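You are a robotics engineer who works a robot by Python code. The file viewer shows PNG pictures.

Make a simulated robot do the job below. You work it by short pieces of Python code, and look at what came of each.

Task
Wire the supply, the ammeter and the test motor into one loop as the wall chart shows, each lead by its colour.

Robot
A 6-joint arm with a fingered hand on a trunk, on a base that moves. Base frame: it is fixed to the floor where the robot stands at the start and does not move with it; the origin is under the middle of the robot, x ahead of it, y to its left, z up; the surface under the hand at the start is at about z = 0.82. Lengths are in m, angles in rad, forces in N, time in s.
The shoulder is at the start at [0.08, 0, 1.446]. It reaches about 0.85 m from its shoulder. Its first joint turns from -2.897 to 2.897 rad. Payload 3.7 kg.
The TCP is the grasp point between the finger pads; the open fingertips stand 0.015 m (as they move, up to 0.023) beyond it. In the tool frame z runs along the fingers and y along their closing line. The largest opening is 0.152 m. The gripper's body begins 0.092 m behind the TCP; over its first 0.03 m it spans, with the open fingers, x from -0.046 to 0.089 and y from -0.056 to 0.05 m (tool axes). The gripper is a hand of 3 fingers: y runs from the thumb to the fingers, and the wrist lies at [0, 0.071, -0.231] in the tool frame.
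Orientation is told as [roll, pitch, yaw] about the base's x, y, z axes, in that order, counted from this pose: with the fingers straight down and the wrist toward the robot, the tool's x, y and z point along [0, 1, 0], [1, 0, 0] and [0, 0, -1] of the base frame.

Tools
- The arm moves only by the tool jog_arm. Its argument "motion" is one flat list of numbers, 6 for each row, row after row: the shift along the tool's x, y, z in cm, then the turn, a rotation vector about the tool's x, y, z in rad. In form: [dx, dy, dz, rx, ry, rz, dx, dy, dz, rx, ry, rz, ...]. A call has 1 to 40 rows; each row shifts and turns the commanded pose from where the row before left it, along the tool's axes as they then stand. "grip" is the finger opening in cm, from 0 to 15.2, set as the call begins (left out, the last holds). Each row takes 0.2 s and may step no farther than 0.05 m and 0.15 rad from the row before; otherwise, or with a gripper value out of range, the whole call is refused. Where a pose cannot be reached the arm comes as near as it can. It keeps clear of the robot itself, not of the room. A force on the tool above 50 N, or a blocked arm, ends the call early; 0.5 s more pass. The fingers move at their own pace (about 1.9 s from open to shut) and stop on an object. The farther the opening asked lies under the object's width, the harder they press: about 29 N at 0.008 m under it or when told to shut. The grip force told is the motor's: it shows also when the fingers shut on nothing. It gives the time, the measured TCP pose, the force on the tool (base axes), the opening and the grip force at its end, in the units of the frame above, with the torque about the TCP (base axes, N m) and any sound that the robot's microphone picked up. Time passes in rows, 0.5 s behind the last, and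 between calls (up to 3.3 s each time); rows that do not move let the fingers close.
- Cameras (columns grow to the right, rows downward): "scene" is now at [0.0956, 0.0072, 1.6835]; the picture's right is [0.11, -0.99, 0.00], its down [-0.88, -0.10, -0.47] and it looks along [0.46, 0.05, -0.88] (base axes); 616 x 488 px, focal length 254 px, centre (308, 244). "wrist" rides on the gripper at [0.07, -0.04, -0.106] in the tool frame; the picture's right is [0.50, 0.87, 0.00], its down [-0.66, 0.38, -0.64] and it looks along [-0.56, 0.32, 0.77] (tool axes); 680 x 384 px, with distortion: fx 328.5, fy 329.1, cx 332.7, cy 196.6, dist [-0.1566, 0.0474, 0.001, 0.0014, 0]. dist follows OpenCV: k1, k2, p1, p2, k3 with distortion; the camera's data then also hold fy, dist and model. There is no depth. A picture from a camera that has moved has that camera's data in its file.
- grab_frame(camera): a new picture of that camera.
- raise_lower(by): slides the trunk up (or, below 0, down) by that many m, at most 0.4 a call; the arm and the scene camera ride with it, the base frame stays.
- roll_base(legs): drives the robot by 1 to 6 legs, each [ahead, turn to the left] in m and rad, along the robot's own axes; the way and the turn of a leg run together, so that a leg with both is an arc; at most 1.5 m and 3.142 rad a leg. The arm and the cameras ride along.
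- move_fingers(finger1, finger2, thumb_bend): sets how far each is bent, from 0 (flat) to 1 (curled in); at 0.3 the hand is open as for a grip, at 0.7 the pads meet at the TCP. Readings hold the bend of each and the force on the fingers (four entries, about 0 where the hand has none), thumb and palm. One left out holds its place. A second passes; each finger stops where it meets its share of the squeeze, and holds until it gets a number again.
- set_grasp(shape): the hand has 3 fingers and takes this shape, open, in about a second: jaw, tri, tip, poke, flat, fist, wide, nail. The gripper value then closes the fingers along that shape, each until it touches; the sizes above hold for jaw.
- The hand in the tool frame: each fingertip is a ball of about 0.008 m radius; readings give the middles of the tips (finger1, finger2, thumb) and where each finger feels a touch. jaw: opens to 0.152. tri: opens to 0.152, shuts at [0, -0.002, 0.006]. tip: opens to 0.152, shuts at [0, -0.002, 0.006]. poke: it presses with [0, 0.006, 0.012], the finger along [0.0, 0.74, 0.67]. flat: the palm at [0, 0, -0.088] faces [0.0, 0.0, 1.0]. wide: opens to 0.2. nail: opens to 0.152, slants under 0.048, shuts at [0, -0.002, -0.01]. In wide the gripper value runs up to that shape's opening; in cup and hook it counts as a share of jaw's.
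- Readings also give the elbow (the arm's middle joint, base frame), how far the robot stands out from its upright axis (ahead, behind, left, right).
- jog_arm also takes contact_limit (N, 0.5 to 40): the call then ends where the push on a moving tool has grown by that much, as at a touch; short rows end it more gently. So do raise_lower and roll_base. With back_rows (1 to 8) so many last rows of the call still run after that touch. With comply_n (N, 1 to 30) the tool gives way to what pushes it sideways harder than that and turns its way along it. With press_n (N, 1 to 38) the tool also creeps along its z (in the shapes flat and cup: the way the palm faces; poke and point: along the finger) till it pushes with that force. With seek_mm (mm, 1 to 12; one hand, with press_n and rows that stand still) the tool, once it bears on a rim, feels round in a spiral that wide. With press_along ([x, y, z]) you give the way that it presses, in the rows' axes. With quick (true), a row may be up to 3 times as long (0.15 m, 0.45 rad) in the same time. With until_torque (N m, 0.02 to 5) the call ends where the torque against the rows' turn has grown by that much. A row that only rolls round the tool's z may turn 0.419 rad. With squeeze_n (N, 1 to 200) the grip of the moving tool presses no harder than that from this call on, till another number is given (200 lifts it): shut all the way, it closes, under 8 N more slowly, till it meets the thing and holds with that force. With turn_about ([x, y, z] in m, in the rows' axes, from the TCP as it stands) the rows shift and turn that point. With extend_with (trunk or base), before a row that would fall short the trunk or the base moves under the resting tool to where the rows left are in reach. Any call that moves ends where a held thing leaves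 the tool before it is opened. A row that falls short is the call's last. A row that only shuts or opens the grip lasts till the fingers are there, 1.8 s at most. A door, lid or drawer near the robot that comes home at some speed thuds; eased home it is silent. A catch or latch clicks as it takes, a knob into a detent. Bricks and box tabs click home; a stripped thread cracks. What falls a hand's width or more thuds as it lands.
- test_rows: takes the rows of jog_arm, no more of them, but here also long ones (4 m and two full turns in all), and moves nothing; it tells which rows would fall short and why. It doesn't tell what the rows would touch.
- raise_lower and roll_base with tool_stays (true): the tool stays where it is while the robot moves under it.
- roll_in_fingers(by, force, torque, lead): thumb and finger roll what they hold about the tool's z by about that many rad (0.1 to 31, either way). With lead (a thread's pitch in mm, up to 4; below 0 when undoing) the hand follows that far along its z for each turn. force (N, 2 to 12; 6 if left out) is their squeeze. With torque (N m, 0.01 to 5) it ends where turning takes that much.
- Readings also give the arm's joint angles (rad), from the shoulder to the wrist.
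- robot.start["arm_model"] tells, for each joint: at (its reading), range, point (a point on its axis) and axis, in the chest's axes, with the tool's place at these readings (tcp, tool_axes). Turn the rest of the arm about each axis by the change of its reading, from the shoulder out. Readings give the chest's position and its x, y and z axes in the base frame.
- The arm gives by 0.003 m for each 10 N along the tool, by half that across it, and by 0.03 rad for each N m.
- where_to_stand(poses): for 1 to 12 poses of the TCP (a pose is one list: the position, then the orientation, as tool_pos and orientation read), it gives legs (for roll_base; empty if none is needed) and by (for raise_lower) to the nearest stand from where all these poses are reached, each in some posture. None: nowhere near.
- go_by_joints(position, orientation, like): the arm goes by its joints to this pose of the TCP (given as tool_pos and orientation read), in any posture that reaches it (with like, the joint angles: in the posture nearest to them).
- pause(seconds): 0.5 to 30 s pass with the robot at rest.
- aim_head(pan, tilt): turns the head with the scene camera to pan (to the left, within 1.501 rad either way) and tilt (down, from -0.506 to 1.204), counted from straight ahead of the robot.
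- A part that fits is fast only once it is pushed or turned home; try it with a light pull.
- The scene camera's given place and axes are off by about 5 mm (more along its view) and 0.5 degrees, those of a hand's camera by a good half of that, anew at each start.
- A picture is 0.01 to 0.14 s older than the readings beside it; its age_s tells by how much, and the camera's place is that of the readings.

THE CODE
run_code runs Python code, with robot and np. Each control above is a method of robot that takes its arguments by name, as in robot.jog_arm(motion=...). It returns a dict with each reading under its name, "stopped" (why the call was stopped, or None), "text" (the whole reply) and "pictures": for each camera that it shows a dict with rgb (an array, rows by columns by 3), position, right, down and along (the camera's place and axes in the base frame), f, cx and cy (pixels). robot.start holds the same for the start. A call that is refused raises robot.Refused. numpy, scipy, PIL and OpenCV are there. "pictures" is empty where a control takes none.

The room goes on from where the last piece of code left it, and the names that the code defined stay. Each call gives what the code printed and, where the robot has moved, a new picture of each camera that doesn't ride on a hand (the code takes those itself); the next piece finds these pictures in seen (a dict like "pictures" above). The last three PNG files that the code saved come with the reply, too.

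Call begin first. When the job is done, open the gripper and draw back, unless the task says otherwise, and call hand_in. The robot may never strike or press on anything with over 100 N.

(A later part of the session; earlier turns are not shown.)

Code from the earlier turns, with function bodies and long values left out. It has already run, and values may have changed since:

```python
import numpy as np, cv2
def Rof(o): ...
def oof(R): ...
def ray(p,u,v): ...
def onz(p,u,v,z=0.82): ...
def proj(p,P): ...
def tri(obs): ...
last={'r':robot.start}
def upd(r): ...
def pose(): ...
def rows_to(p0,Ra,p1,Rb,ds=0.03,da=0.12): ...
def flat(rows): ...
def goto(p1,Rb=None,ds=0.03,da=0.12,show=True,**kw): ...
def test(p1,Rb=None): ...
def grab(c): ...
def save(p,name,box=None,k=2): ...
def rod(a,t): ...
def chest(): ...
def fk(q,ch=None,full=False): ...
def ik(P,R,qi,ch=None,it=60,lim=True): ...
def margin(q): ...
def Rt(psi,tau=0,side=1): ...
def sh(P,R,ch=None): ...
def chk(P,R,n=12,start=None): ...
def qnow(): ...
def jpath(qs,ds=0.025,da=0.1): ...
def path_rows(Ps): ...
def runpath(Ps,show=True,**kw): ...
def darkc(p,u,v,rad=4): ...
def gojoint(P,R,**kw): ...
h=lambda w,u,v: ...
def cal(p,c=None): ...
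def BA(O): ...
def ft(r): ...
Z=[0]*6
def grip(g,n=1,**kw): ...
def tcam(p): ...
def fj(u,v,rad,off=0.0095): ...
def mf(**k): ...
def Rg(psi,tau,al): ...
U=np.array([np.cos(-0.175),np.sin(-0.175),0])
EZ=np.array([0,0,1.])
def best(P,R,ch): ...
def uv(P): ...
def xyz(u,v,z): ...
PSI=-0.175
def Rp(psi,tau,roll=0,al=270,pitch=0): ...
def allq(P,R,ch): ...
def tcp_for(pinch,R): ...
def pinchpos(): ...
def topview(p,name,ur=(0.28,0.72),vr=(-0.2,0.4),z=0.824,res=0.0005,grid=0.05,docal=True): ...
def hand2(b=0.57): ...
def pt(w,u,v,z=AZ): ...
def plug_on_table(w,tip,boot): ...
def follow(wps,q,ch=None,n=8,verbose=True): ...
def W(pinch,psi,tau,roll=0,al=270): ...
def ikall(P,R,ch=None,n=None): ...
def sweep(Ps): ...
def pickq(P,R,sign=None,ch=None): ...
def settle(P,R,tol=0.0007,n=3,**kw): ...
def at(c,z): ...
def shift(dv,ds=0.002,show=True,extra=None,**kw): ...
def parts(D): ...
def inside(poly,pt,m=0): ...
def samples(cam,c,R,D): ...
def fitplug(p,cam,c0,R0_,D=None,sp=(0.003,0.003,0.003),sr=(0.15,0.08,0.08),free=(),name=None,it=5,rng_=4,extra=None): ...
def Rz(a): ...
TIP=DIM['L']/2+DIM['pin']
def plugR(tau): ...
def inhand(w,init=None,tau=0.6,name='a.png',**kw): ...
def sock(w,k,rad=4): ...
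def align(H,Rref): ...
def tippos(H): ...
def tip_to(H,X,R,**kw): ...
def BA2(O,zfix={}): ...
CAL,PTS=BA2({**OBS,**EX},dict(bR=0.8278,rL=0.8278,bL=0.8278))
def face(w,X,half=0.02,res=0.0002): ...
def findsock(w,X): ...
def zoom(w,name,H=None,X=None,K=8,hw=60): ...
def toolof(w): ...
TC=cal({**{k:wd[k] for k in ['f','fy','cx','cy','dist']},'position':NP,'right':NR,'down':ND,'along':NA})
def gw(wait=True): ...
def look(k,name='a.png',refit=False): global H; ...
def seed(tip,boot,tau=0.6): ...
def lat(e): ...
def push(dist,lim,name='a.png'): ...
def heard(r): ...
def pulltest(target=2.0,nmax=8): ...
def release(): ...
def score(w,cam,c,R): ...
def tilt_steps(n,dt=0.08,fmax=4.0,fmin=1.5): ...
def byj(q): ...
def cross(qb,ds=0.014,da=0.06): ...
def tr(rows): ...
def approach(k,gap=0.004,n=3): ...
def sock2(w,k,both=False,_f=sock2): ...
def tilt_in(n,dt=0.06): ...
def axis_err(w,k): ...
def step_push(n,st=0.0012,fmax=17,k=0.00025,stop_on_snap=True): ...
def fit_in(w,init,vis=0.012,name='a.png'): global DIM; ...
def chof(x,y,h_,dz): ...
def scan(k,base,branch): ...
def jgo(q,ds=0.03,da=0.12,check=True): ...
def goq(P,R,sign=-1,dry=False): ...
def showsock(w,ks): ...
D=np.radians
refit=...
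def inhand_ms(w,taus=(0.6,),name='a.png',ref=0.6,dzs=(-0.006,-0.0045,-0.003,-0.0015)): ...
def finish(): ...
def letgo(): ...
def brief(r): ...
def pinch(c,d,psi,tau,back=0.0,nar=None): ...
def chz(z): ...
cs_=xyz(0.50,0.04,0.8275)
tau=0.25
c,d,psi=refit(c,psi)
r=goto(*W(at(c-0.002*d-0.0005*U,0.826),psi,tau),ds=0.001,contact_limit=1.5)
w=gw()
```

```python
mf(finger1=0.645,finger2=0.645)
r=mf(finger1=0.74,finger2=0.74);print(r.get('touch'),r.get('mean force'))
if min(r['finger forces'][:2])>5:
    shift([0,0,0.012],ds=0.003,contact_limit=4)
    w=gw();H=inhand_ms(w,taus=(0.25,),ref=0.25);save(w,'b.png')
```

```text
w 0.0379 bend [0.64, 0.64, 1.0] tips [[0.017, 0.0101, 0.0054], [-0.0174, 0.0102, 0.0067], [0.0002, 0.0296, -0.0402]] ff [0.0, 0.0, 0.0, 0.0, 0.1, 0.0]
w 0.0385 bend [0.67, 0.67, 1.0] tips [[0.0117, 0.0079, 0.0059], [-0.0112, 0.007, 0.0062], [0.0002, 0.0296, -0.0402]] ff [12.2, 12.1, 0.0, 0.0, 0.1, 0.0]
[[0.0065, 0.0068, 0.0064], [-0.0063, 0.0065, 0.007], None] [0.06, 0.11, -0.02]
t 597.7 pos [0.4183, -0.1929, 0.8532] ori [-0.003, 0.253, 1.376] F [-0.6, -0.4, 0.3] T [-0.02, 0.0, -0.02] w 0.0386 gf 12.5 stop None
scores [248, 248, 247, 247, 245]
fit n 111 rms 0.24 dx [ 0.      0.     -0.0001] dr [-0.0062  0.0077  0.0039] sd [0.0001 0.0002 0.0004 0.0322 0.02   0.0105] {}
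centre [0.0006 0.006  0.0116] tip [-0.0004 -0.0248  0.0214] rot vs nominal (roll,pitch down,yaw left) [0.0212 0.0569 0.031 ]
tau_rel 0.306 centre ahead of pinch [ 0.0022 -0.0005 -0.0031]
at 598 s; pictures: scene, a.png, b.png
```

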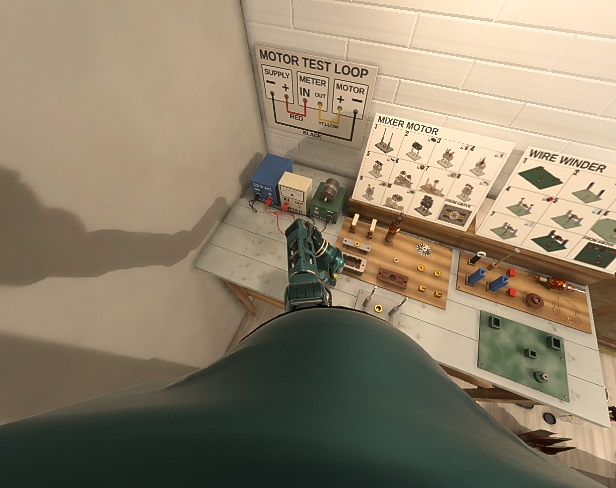

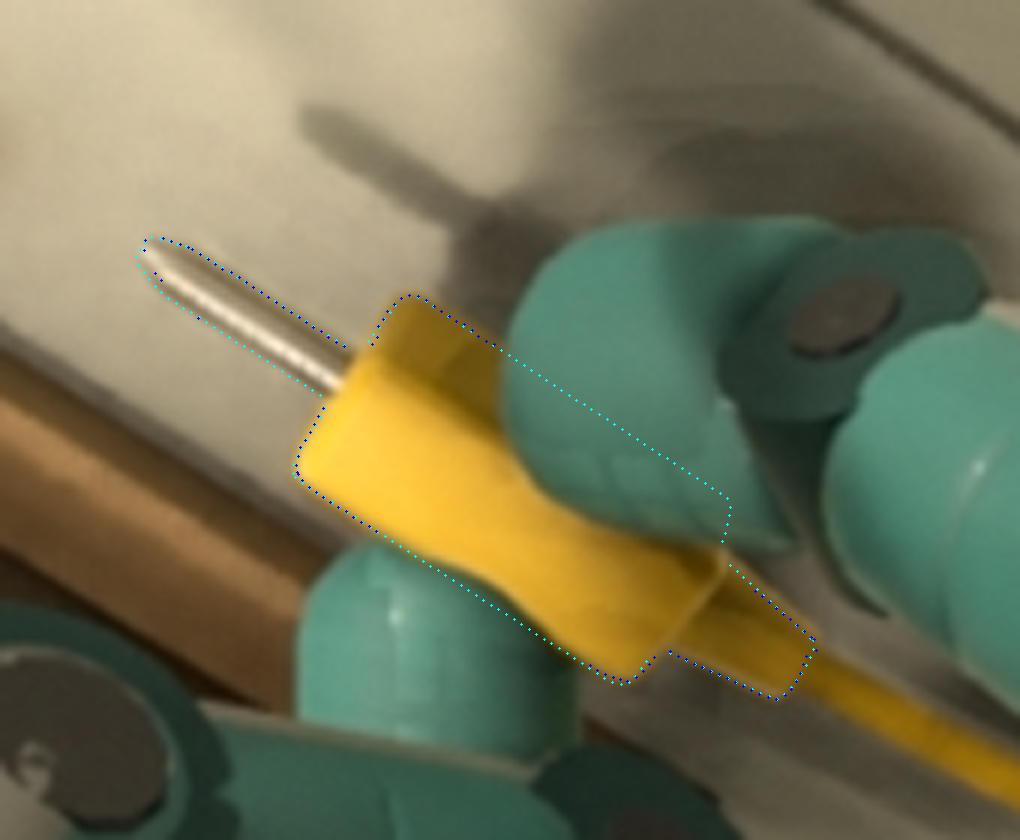

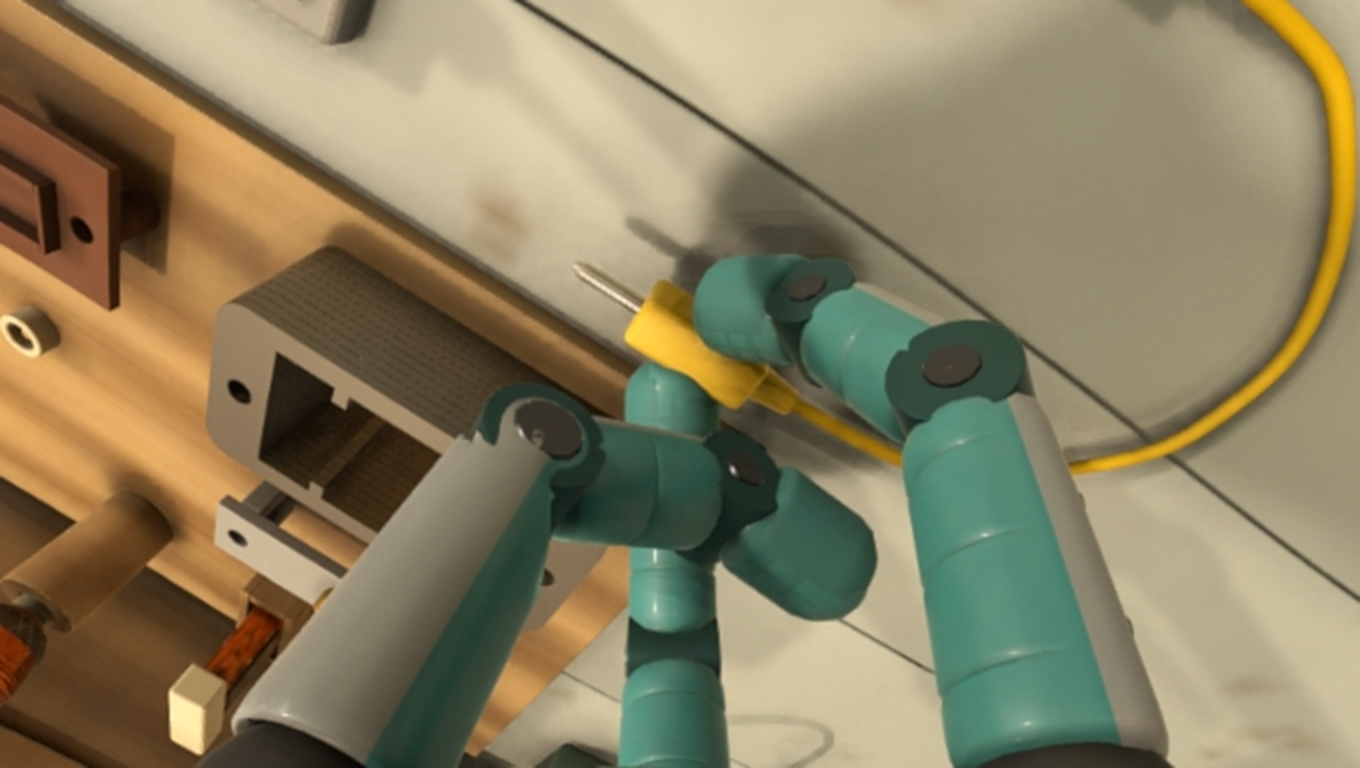

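```python
goto(*W(xyz(0.445,-0.055,0.845),D(265),0.25),ds=0.008,contact_limit=3)
goto(*W(xyz(0.465,-0.005,0.845),D(298),0.25),ds=0.008,da=0.08,contact_limit=3)
w=gw();save(w,'a.png')
s=grab('scene');save(s,'b.png',box=(200,170,420,340),k=5)
```

```text
t 600.9 pos [0.4292, -0.1369, 0.8516] ori [0.007, 0.25, 1.485] F [-0.1, -0.8, -0.5] T [0.0, -0.02, 0.01] w 0.0384 gf 11.8 stop None
t 603.7 pos [0.4602, -0.0888, 0.8566] ori [-0.004, 0.251, 2.062] F [0.8, -0.3, -1.3] T [-0.02, 0.01, -0.01] w 0.0385 gf 12.2 stop None
at 604 s; pictures: scene, a.png, b.png
```

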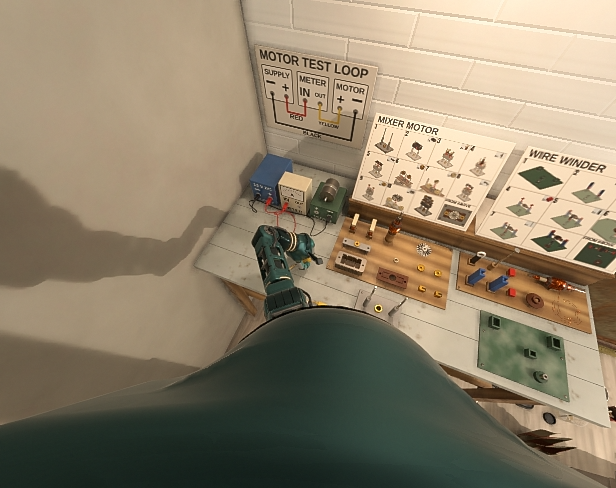

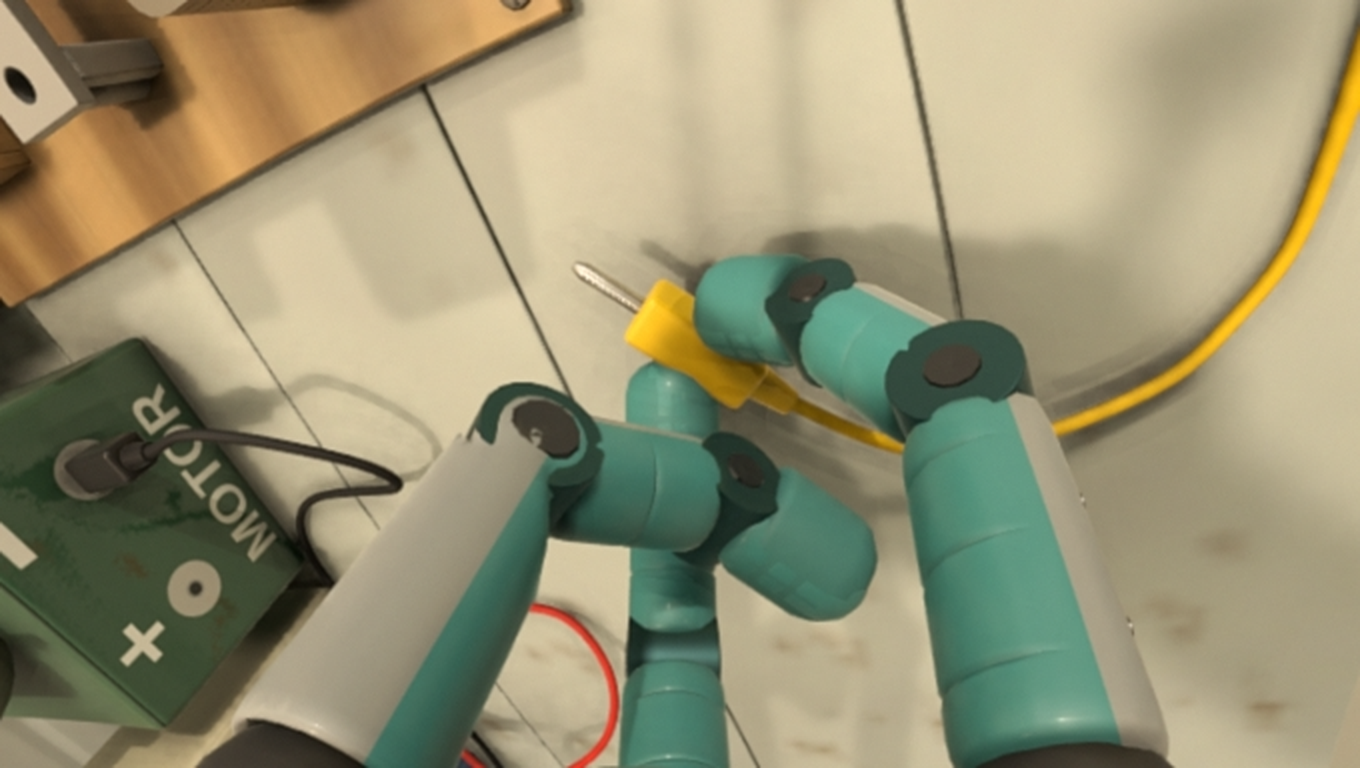

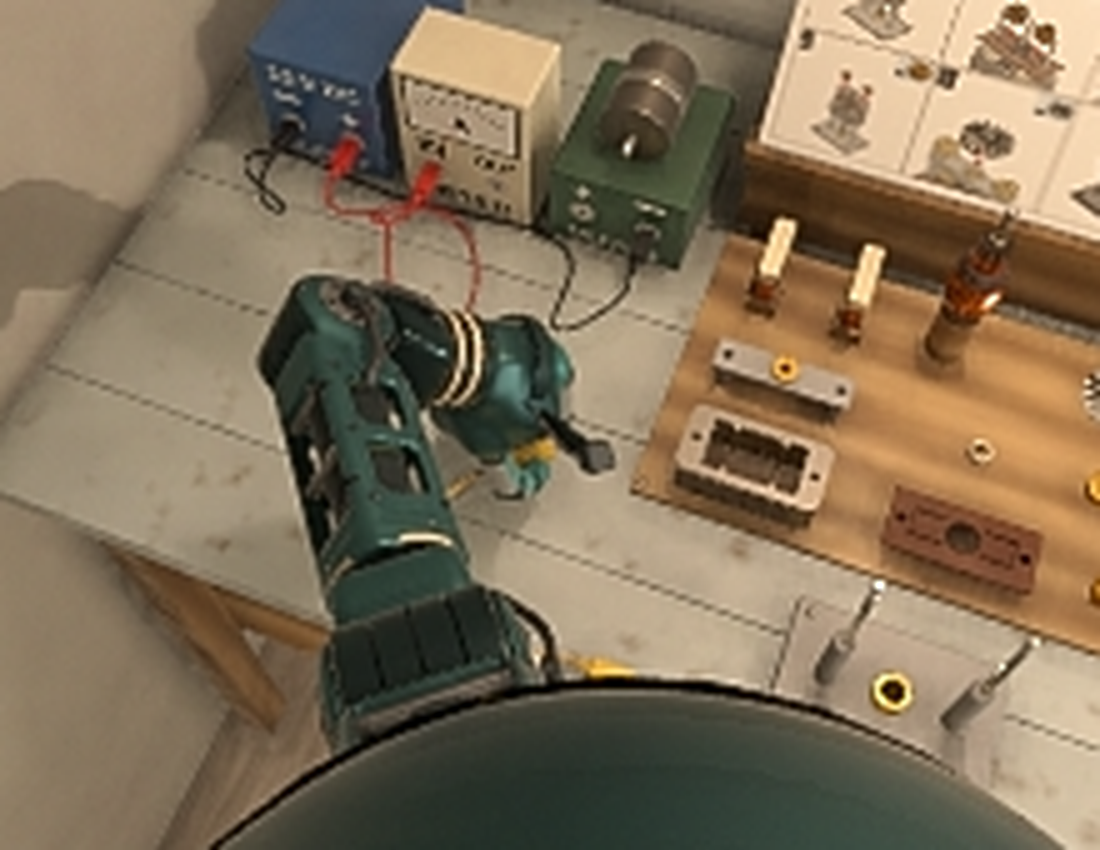

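```python
goto(*W(xyz(0.505,0.045,0.845),D(333),0.28),ds=0.008,da=0.08,contact_limit=3)
goto(*W(xyz(0.505,0.045,0.834),D(333),0.28),ds=0.003,contact_limit=2)
r=goto(*W(xyz(0.505,0.045,0.826),D(333),0.28),ds=0.001,contact_limit=2);print(uv(pinchpos()))
r=upd(robot.jog_arm(motion=flat([Z]*5),squeeze_n=7.5));brief(r);print(r['finger forces'],r.get('mean force'))
w=gw();save(w,'a.png')
```

```text
t 607.4 pos [0.5095, -0.046, 0.8548] ori [-0.005, 0.283, 2.662] F [-0.4, 0.1, -0.2] T [-0.01, 0.01, -0.01] w 0.0389 gf 12.0 stop None
t 608.7 pos [0.5084, -0.0472, 0.842] ori [0.002, 0.276, 2.675] F [-0.2, 0.0, -0.5] T [-0.04, 0.05, 0.04] w 0.0385 gf 12.0 stop None
t 610.8 pos [0.5097, -0.0476, 0.8385] ori [0.002, 0.276, 2.675] F [-0.3, 0.2, 0.8] T [-0.04, 0.06, 0.03] w 0.0384 gf 12.8 stop stopped in row 7: the force on the tool changed by as much as was asked; the commanded pose now lies on the row's line, as far along as the tool got
[0.5057 0.0432 0.8288]
t 612.0 pos [0.5098, -0.0476, 0.8387] ori [0.001, 0.276, 2.675] F [0.1, 0.3, 2.0] T [0.0, 0.03, 0.01] w 0.039 gf 8.8 stop None
[8.6, 8.8, 0.1, 0.0, 0.1, 0.0] [-0.13, -0.1, 1.59]
at 613 s; pictures: scene, a.png
```

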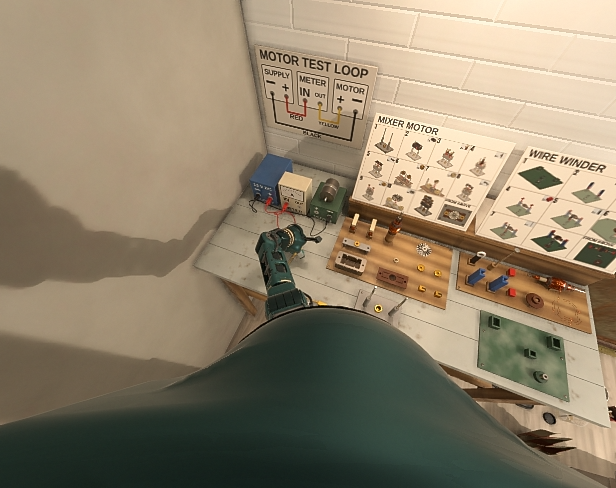

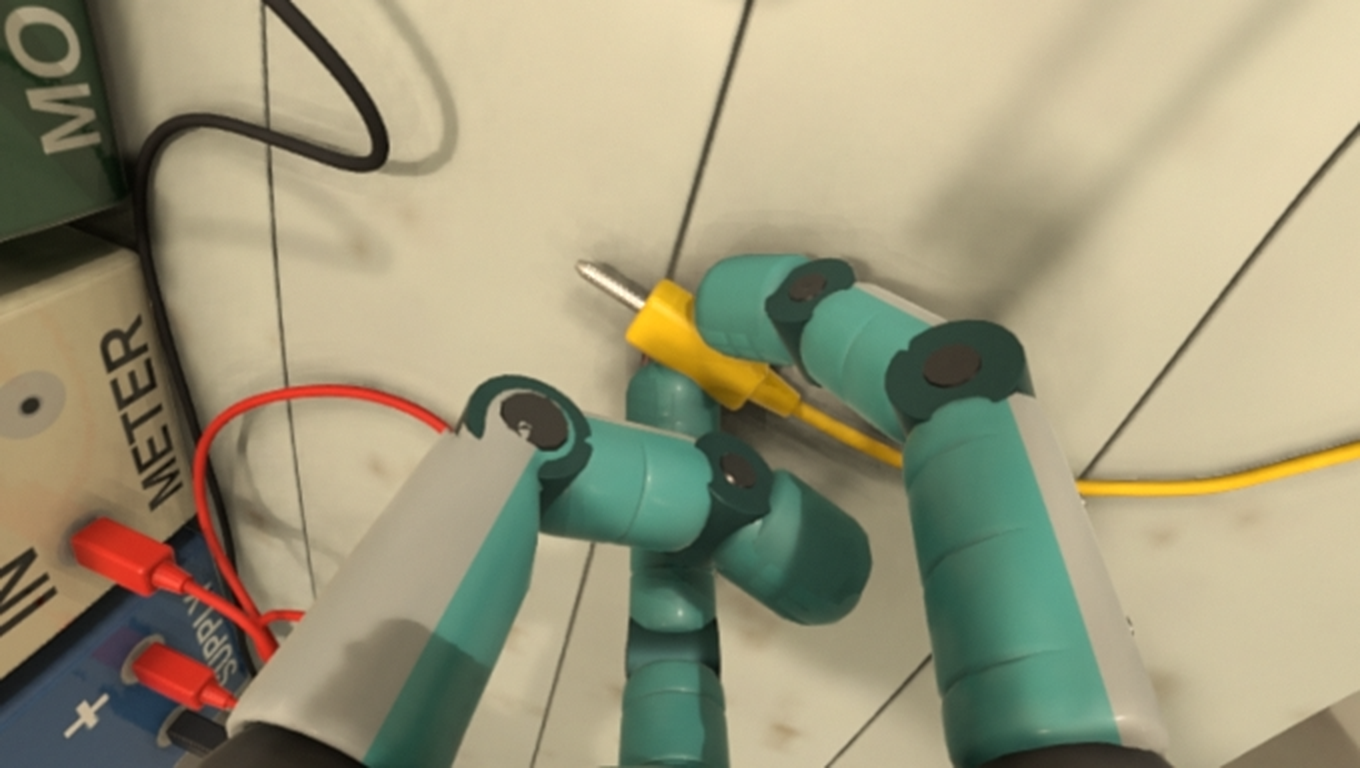

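```python
tilt_steps(5)
w=gw();save(w,'a.png');print(qnow(),last['r']['fingertips'])
```

```text
tau 0.36 z 0.8289 F [0.13, -0.11, 1.54] [8.6, 8.5] None []
tau 0.44 z 0.8301 F [0.8, -0.77, 2.75] [8.7, 8.7] None []
tau 0.52 z 0.8299 F [0.15, 0.07, 3.12] [8.7, 8.7] None []
tau 0.6 z 0.8284 F [0.65, 0.15, 3.87] [8.9, 9.1] None []
tau 0.68 z 0.8282 F [1.14, 0.57, 3.12] [8.6, 9.1] None []
[-0.635  0.482  0.     0.452 -1.667 -1.11  -0.955] [[0.0119, 0.0072, 0.0076], [-0.0121, 0.0073, 0.0069], [-0.0003, 0.028, -0.0419]]
at 619 s; pictures: scene, a.png
```

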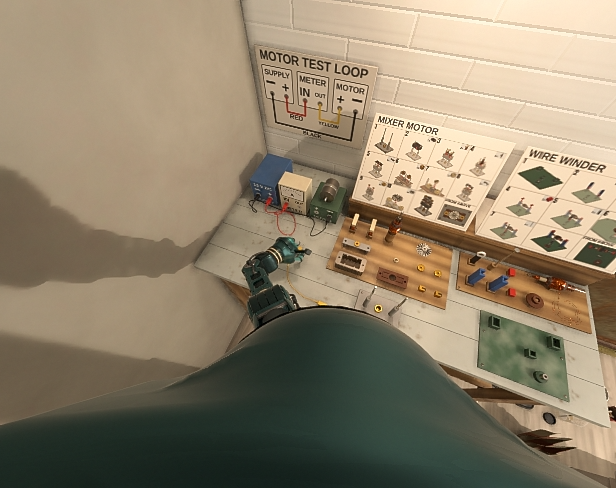

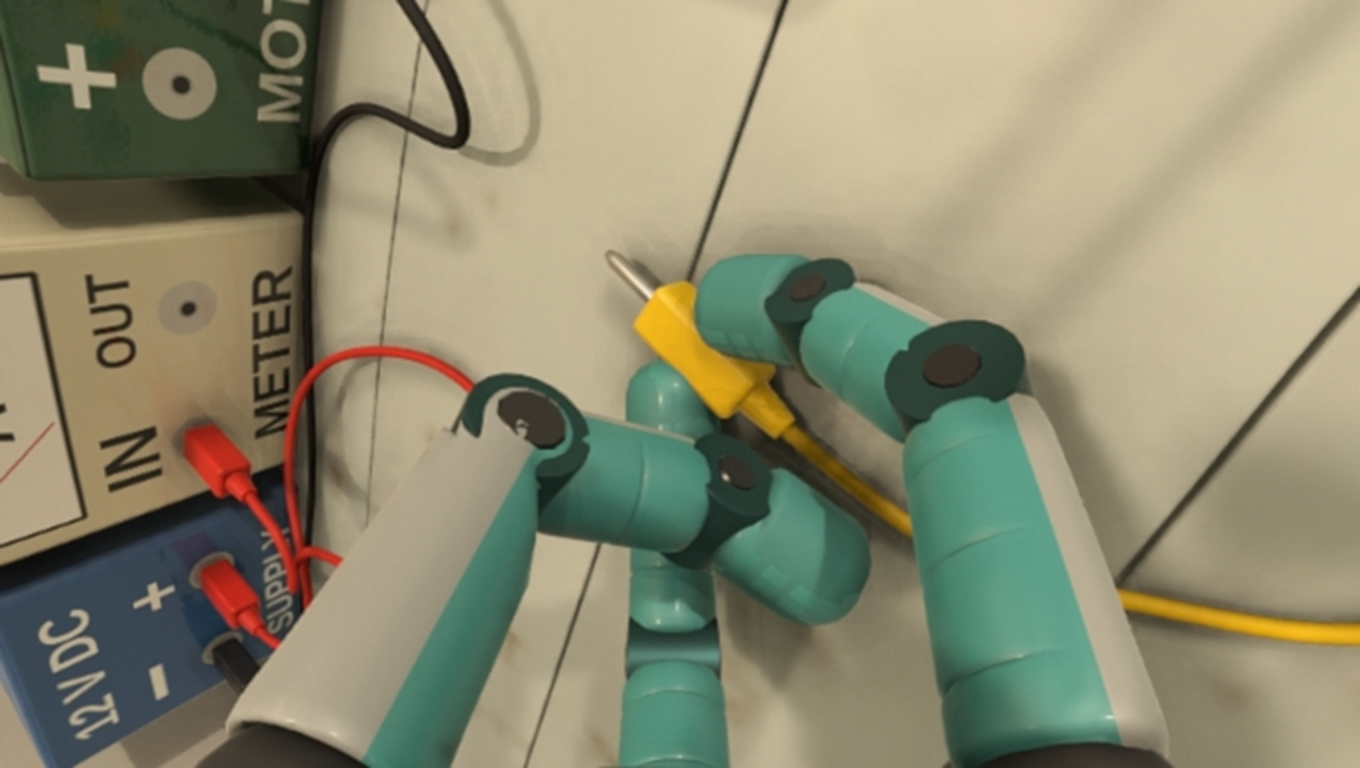

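```python
r=upd(robot.jog_arm(motion=flat([Z]*3),squeeze_n=200));r=mf(finger1=0.75,finger2=0.75)
shift([0,0,0.035],ds=0.005,contact_limit=5)
w=gw();H=inhand_ms(w,taus=(0.6,0.68),ref=0.62)
```

```text
w 0.0389 bend [0.67, 0.67, 1.0] tips [[0.0119, 0.0072, 0.0076], [-0.0121, 0.0073, 0.0069], [0.0, 0.0284, -0.0415]] ff [13.2, 13.6, 0.1, 0.0, 0.0, 0.0]
t 622.3 pos [0.5053, -0.0444, 0.8747] ori [-0.003, 0.679, 2.671] F [-0.2, -1.0, -0.3] T [0.01, -0.04, 0.01] w 0.0392 gf 13.1 stop None
scores [234, 231, 228, 222, 221]
fit n 123 rms 0.32 dx [-0.0002 -0.0002  0.0004] dr [ 0.0384 -0.0249 -0.0146] sd [0.0001 0.0002 0.0004 0.0358 0.0185 0.011 ] {}
centre [0.0002 0.0075 0.0122] tip [-0.0011 -0.0192  0.0306] rot vs nominal (roll,pitch down,yaw left) [-0.0072 -0.016   0.043 ]
tau_rel 0.603 centre ahead of pinch [ 0.0022 -0.0004 -0.0036]
at 623 s; pictures: scene, a.png
```

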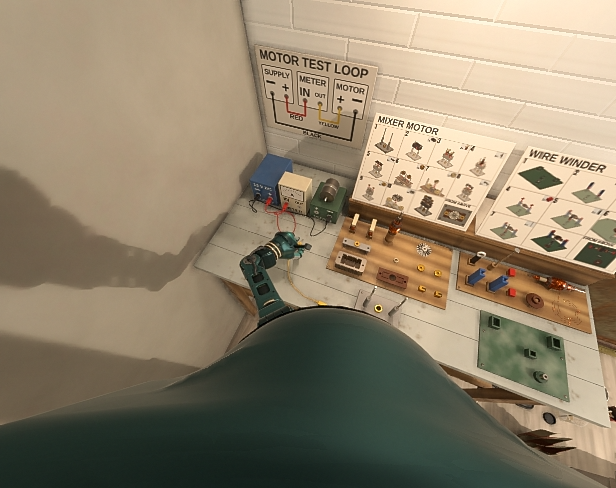

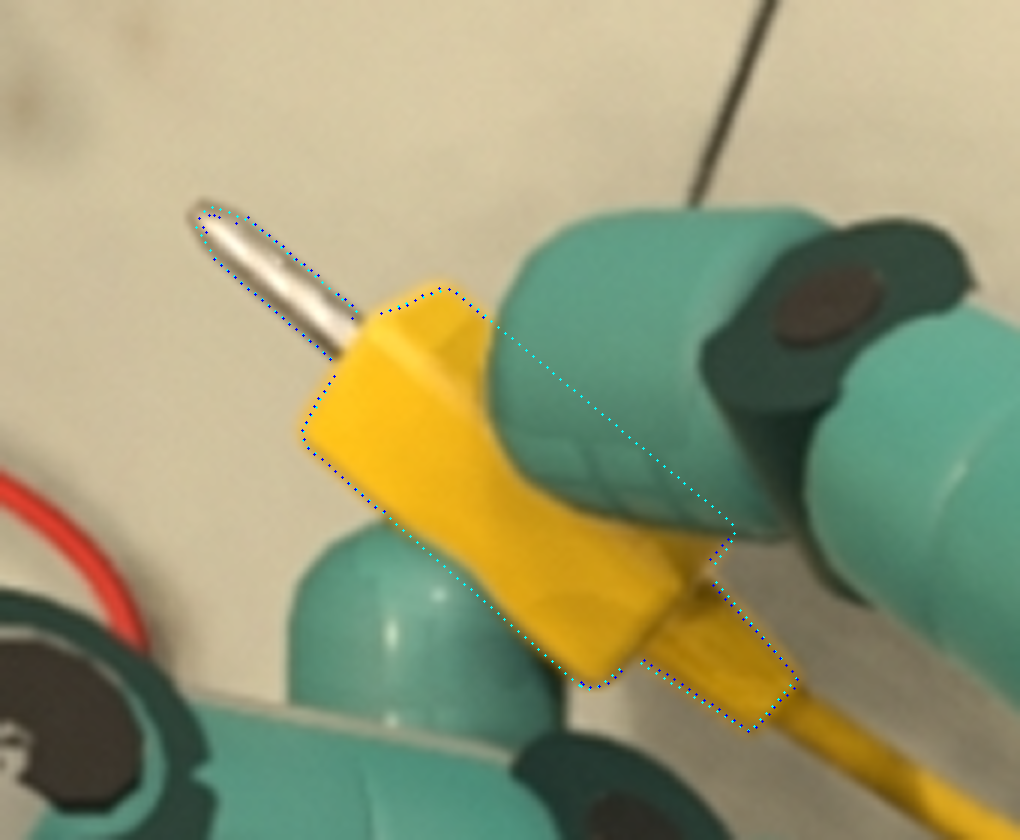

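```python
k='OUT'
shift([0,0,0.012],ds=0.006)
for z in (1.40,1.37,1.345):
    RI=align(H,Rp(PSI,0.62)); P=PTS[k]-0.03*U+0.001*EZ-RI@(H[0]+TIP*H[1][:,0])
    print(z);follow([pose(),(P,RI),(P+0.05*U,RI)],pickq(*pose(),-1,chz(z)),chz(z))
r=upd(robot.raise_lower(by=1.345-chest()[0][2],tool_stays=True));brief(r);print(chest()[0],qnow())
m,_=follow([pose(),(P,RI),(P+0.05*U,RI)],qnow())
if m>0.2:
    goto(P-0.03*U+0.012*EZ,RI,ds=0.008,da=0.06,contact_limit=3)
    w=gw();save(w,'a.png')
```

```text
t 623.7 pos [0.5053, -0.0445, 0.8862] ori [-0.003, 0.679, 2.671] F [-0.1, 1.0, -0.1] T [-0.03, 0.02, 0.01] w 0.0388 gf 12.0 stop None
1.4
  margins [0.6, -0.03] maxstep 0.15 [[-0.6, 0.3, 1.2, -1.4, -1.1, -1.6], [-0.5, 0.6, 0.6, -1.5, -0.7, -1.4], [-0.4, 0.9, 0.1, -1.9, -0.6, -1.0]]
1.37
  margins [0.84, -0.0] maxstep 0.16 [[-0.6, 0.2, 1.4, -1.3, -1.2, -1.7], [-0.5, 0.6, 0.9, -1.3, -0.7, -1.7], [-0.4, 0.9, 0.2, -1.7, -0.6, -1.2]]
1.345
  margins [0.88, 0.59] maxstep 0.08 [[-0.6, 0.2, 1.5, -1.3, -1.2, -1.8], [-0.5, 0.5, 1.0, -1.2, -0.8, -1.8], [-0.4, 0.7, 0.6, -1.4, -0.7, -1.6]]
t 625.9 pos [0.5051, -0.0444, 0.8862] ori [-0.003, 0.679, 2.671] F [-0.3, 0.3, -0.6] T [0.01, 0.0, 0.02] w 0.0388 gf 12.9 stop None
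[-0.0477 -0.1931  1.3443] [-0.637  0.236  0.     1.471 -1.302 -1.185 -1.798]
  margins [0.87, 0.61] maxstep 0.08 [[-0.6, 0.2, 1.5, -1.3, -1.2, -1.8], [-0.5, 0.5, 1.0, -1.2, -0.8, -1.8], [-0.4, 0.7, 0.6, -1.4, -0.7, -1.6]]
t 630.3 pos [0.5927, 0.0012, 0.891] ori [0.004, 0.608, 2.924] F [-0.2, 0.8, -0.5] T [0.0, 0.02, -0.01] w 0.0388 gf 12.4 stop None
at 631 s; pictures: scene, a.png
```

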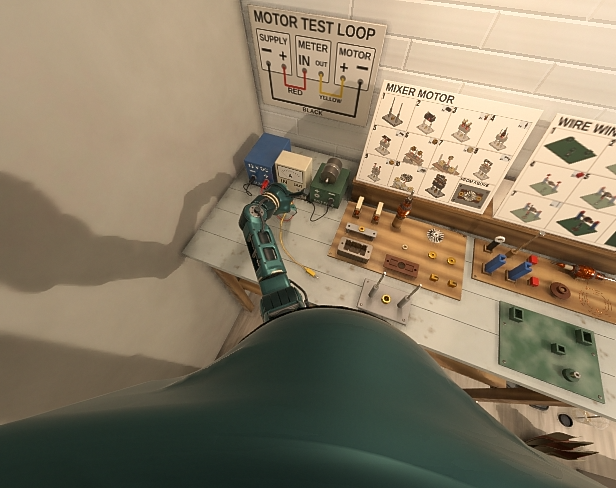

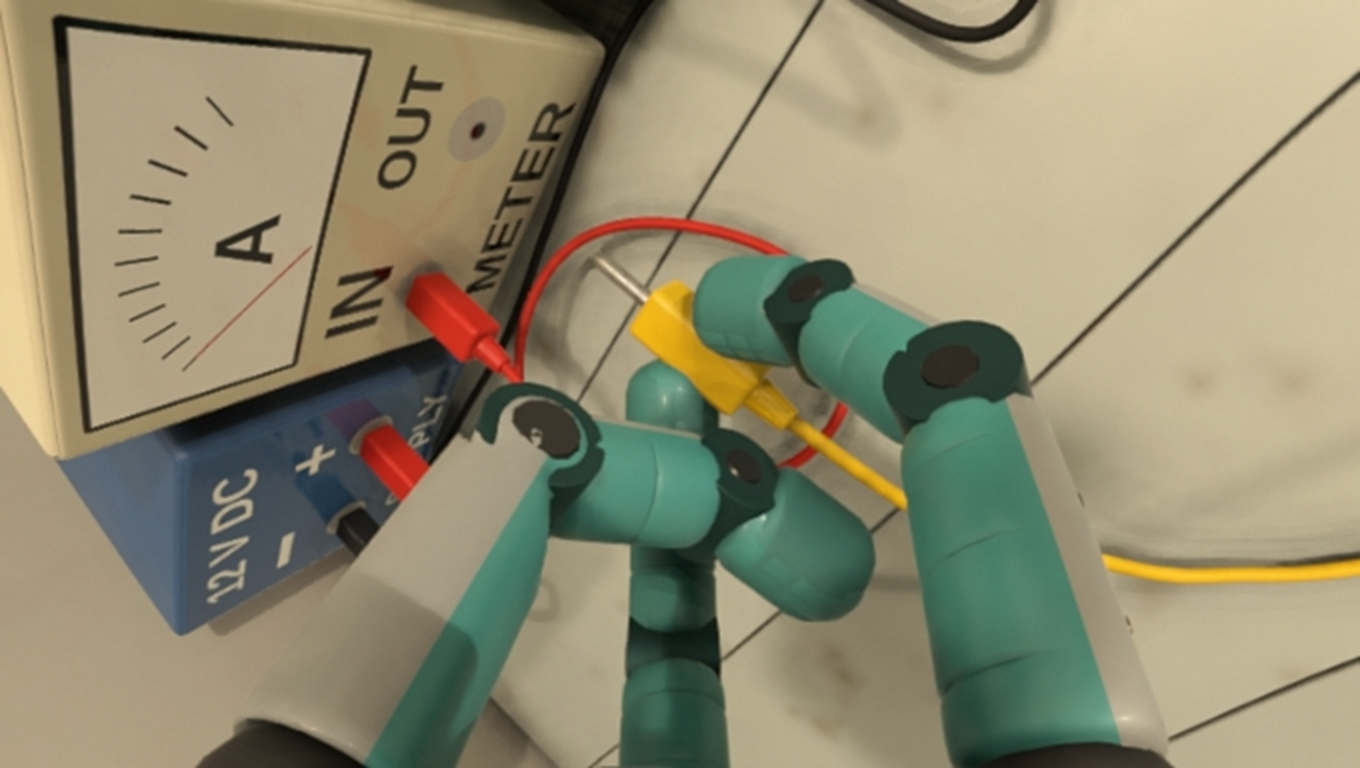

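```python
H=inhand_ms(w,taus=(0.58,0.62),ref=0.6,name='c.png')
RI=align(H,Rp(PSI,0.62)); P=PTS[k]-0.03*U+0.001*EZ-RI@(H[0]+TIP*H[1][:,0])
goto(P,RI,ds=0.006,contact_limit=3)
w=gw();H2=inhand_ms(w,taus=(0.58,0.62),ref=0.6,name='b.png')
w,X,e=look(k)
```

```text
scores [233, 233, 231, 228, 208]
fit n 120 rms 0.27 dx [-0.     -0.      0.0001] dr [0.0029 0.0004 0.0006] sd [0.0001 0.0002 0.0004 0.0306 0.0181 0.0097] {}
centre [0.0003 0.0075 0.0122] tip [-0.0011 -0.0192  0.0305] rot vs nominal (roll,pitch down,yaw left) [0.0271 0.0042 0.045 ]
tau_rel 0.603 centre ahead of pinch [ 0.0021 -0.0006 -0.0035]
t 632.7 pos [0.6223, -0.0026, 0.8812] ori [0.0, 0.597, 2.92] F [0.6, 0.3, 0.0] T [-0.03, -0.01, 0.0] w 0.0388 gf 12.6 stop None
scores [219, 217, 216, 215, 207]
fit n 111 rms 0.31 dx [-0.     -0.0001  0.0001] dr [ 0.0071 -0.0012 -0.0014] sd [0.0001 0.0002 0.0004 0.0389 0.0165 0.0089] {}
centre [0.0006 0.007  0.0119] tip [ 0.0003 -0.0208  0.0286] rot vs nominal (roll,pitch down,yaw left) [ 0.0174 -0.0566  0.0117]
tau_rel 0.543 centre ahead of pinch [ 0.0022 -0.0008 -0.0032]
OUT px [[260.2, 94.3]] [0.99] [0.6758 0.1045 0.8647]
socket-tip [ 0.0296  0.0009 -0.0034] pin dir [ 1.     -0.0002 -0.0059]
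at 634 s; pictures: scene, c.png, b.png, a.png
```

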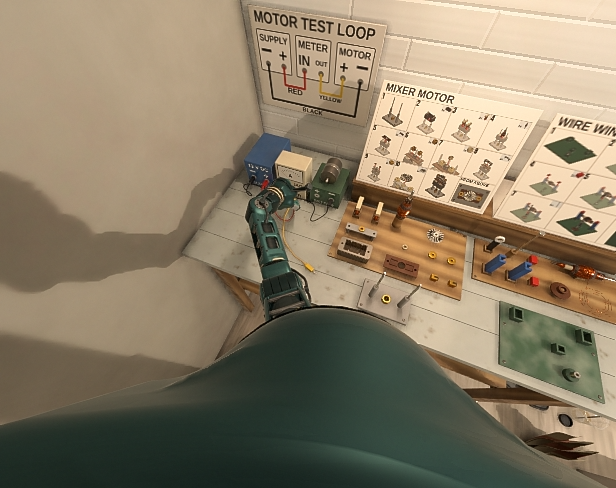

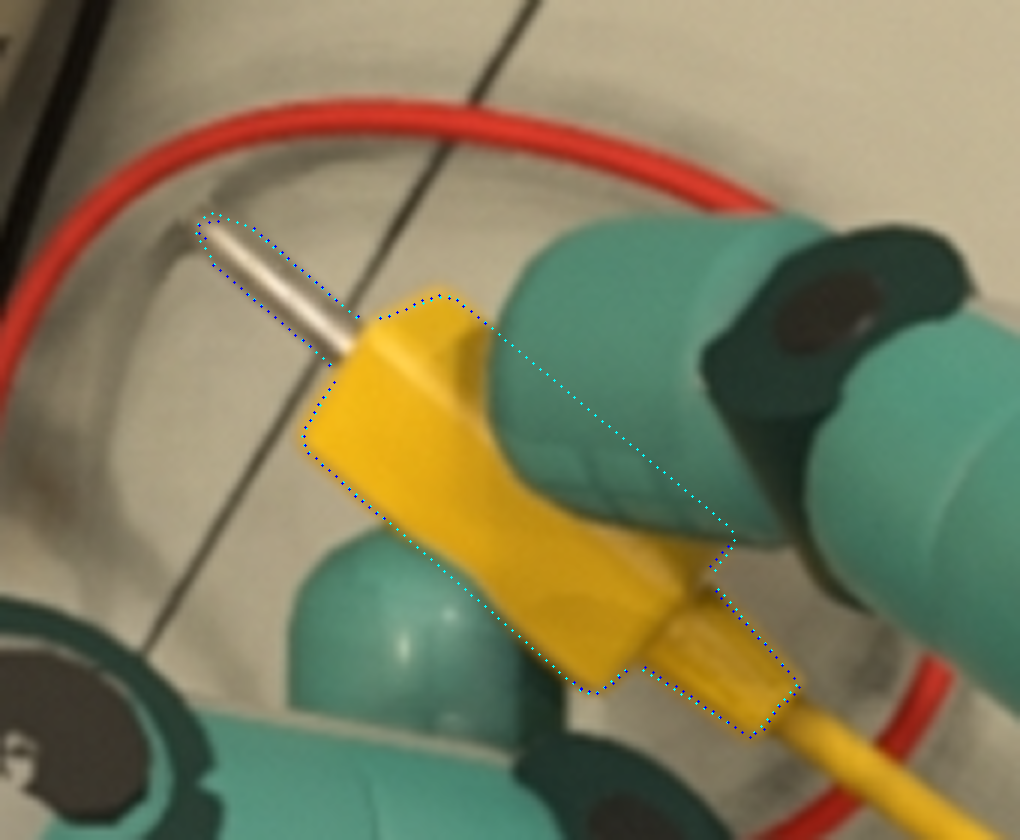

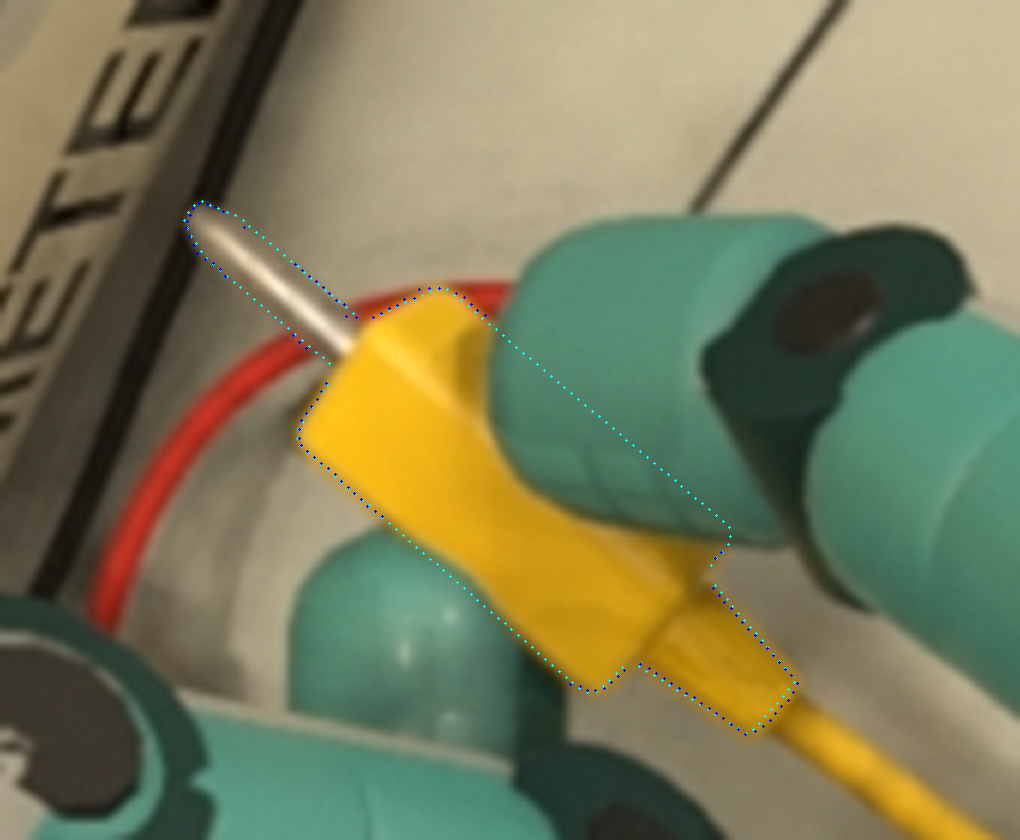

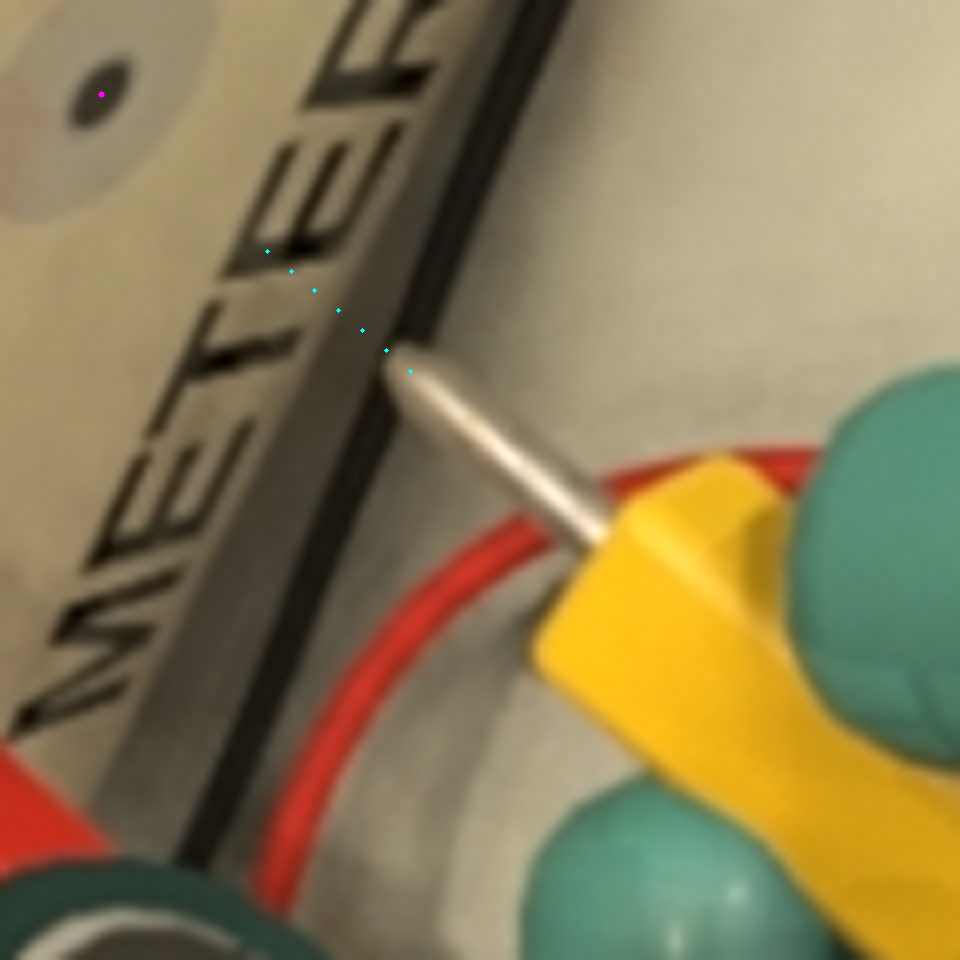

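```python
print(TC.keys())
def ray_t(u,v):
    pts=cv2.undistortPoints(np.array([[[u/2-.25,v/2-.25]]],float),np.array([[TC['f'],0,TC['cx']],[0,TC.get('fy',TC['f']),TC['cy']],[0,0,1]]),np.array(TC['dist']))[0,0]
    r_=TC['right']*pts[0]+TC['down']*pts[1]+TC['along'];return r_/np.linalg.norm(r_)
def onx(u,v,x):
    r_=ray_t(u,v);return TC['position']+r_*(x-TC['position'][0])/r_[0]
cap=onx(546,430,0.0105);print('cap',cap)
rim=[onx(*p_,0.008) for p_ in ((482,440),(486,410),(500,390),(525,382),(560,386))]
print(np.array(rim))
for tau_ in (0.5,0.55,0.6,0.65):
    fw=plugR(tau_)[:,0]
    print(tau_,[round(float((p_-H2[0])@fw-0.0147),4) for p_ in rim])
print(H2)
```

```text
dict_keys(['f', 'fy', 'cx', 'cy', 'dist', 'position', 'right', 'down', 'along'])
cap [ 0.0105 -0.0262 -0.0419]
[[ 0.008  -0.0337 -0.0455]
 [ 0.008  -0.0344 -0.04  ]
 [ 0.008  -0.0333 -0.0351]
 [ 0.008  -0.0301 -0.0314]
 [ 0.008  -0.0248 -0.0291]]
0.5 [-0.0065, -0.0033, -0.0019, -0.0029, -0.0065]
0.55 [-0.01, -0.0066, -0.0049, -0.0057, -0.0091]
0.6 [-0.0135, -0.0099, -0.008, -0.0085, -0.0116]
0.65 [-0.017, -0.0132, -0.0111, -0.0114, -0.0142]
(array([0.0006, 0.007 , 0.0119]), array([[-0.0112, -0.9998,  0.0177],
       [-0.8559,  0.0005, -0.5171],
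       [ 0.517 , -0.0209, -0.8558]]))
at 634 s; pictures: none, as the robot has not moved
```

```python
H=H2
RI=align(H,Rp(PSI,0.56)); tip_to(H,PTS[k]-0.014*U,RI,ds=0.004,da=0.02,contact_limit=3)
w=gw();H3=inhand(w,H,tau=0.55,name='b.png',it=4,rng_=2)
w,X,e=look(k)
```

```text
t 635.3 pos [0.639, -0.0058, 0.8808] ori [-0.002, 0.548, 2.95] F [-0.6, 0.7, -0.5] T [0.0, 0.02, -0.01] w 0.039 gf 12.9 stop None
fit n 117 rms 0.3 dx [-0.0001  0.      0.0001] dr [ 0.0259 -0.0297 -0.0154] sd [0.0001 0.0002 0.0003 0.032  0.0165 0.0085] {}
centre [0.0006 0.007  0.0117] tip [ 0.0008 -0.0212  0.0277] rot vs nominal (roll,pitch down,yaw left) [ 0.0437 -0.036  -0.0043]
OUT px [[277.9, 112.3]] [0.98] [0.6765 0.1055 0.8658]
socket-tip [ 0.0132  0.0018 -0.0024] pin dir [ 1.     -0.0039  0.0063]
at 636 s; pictures: scene, b.png, a.png
```

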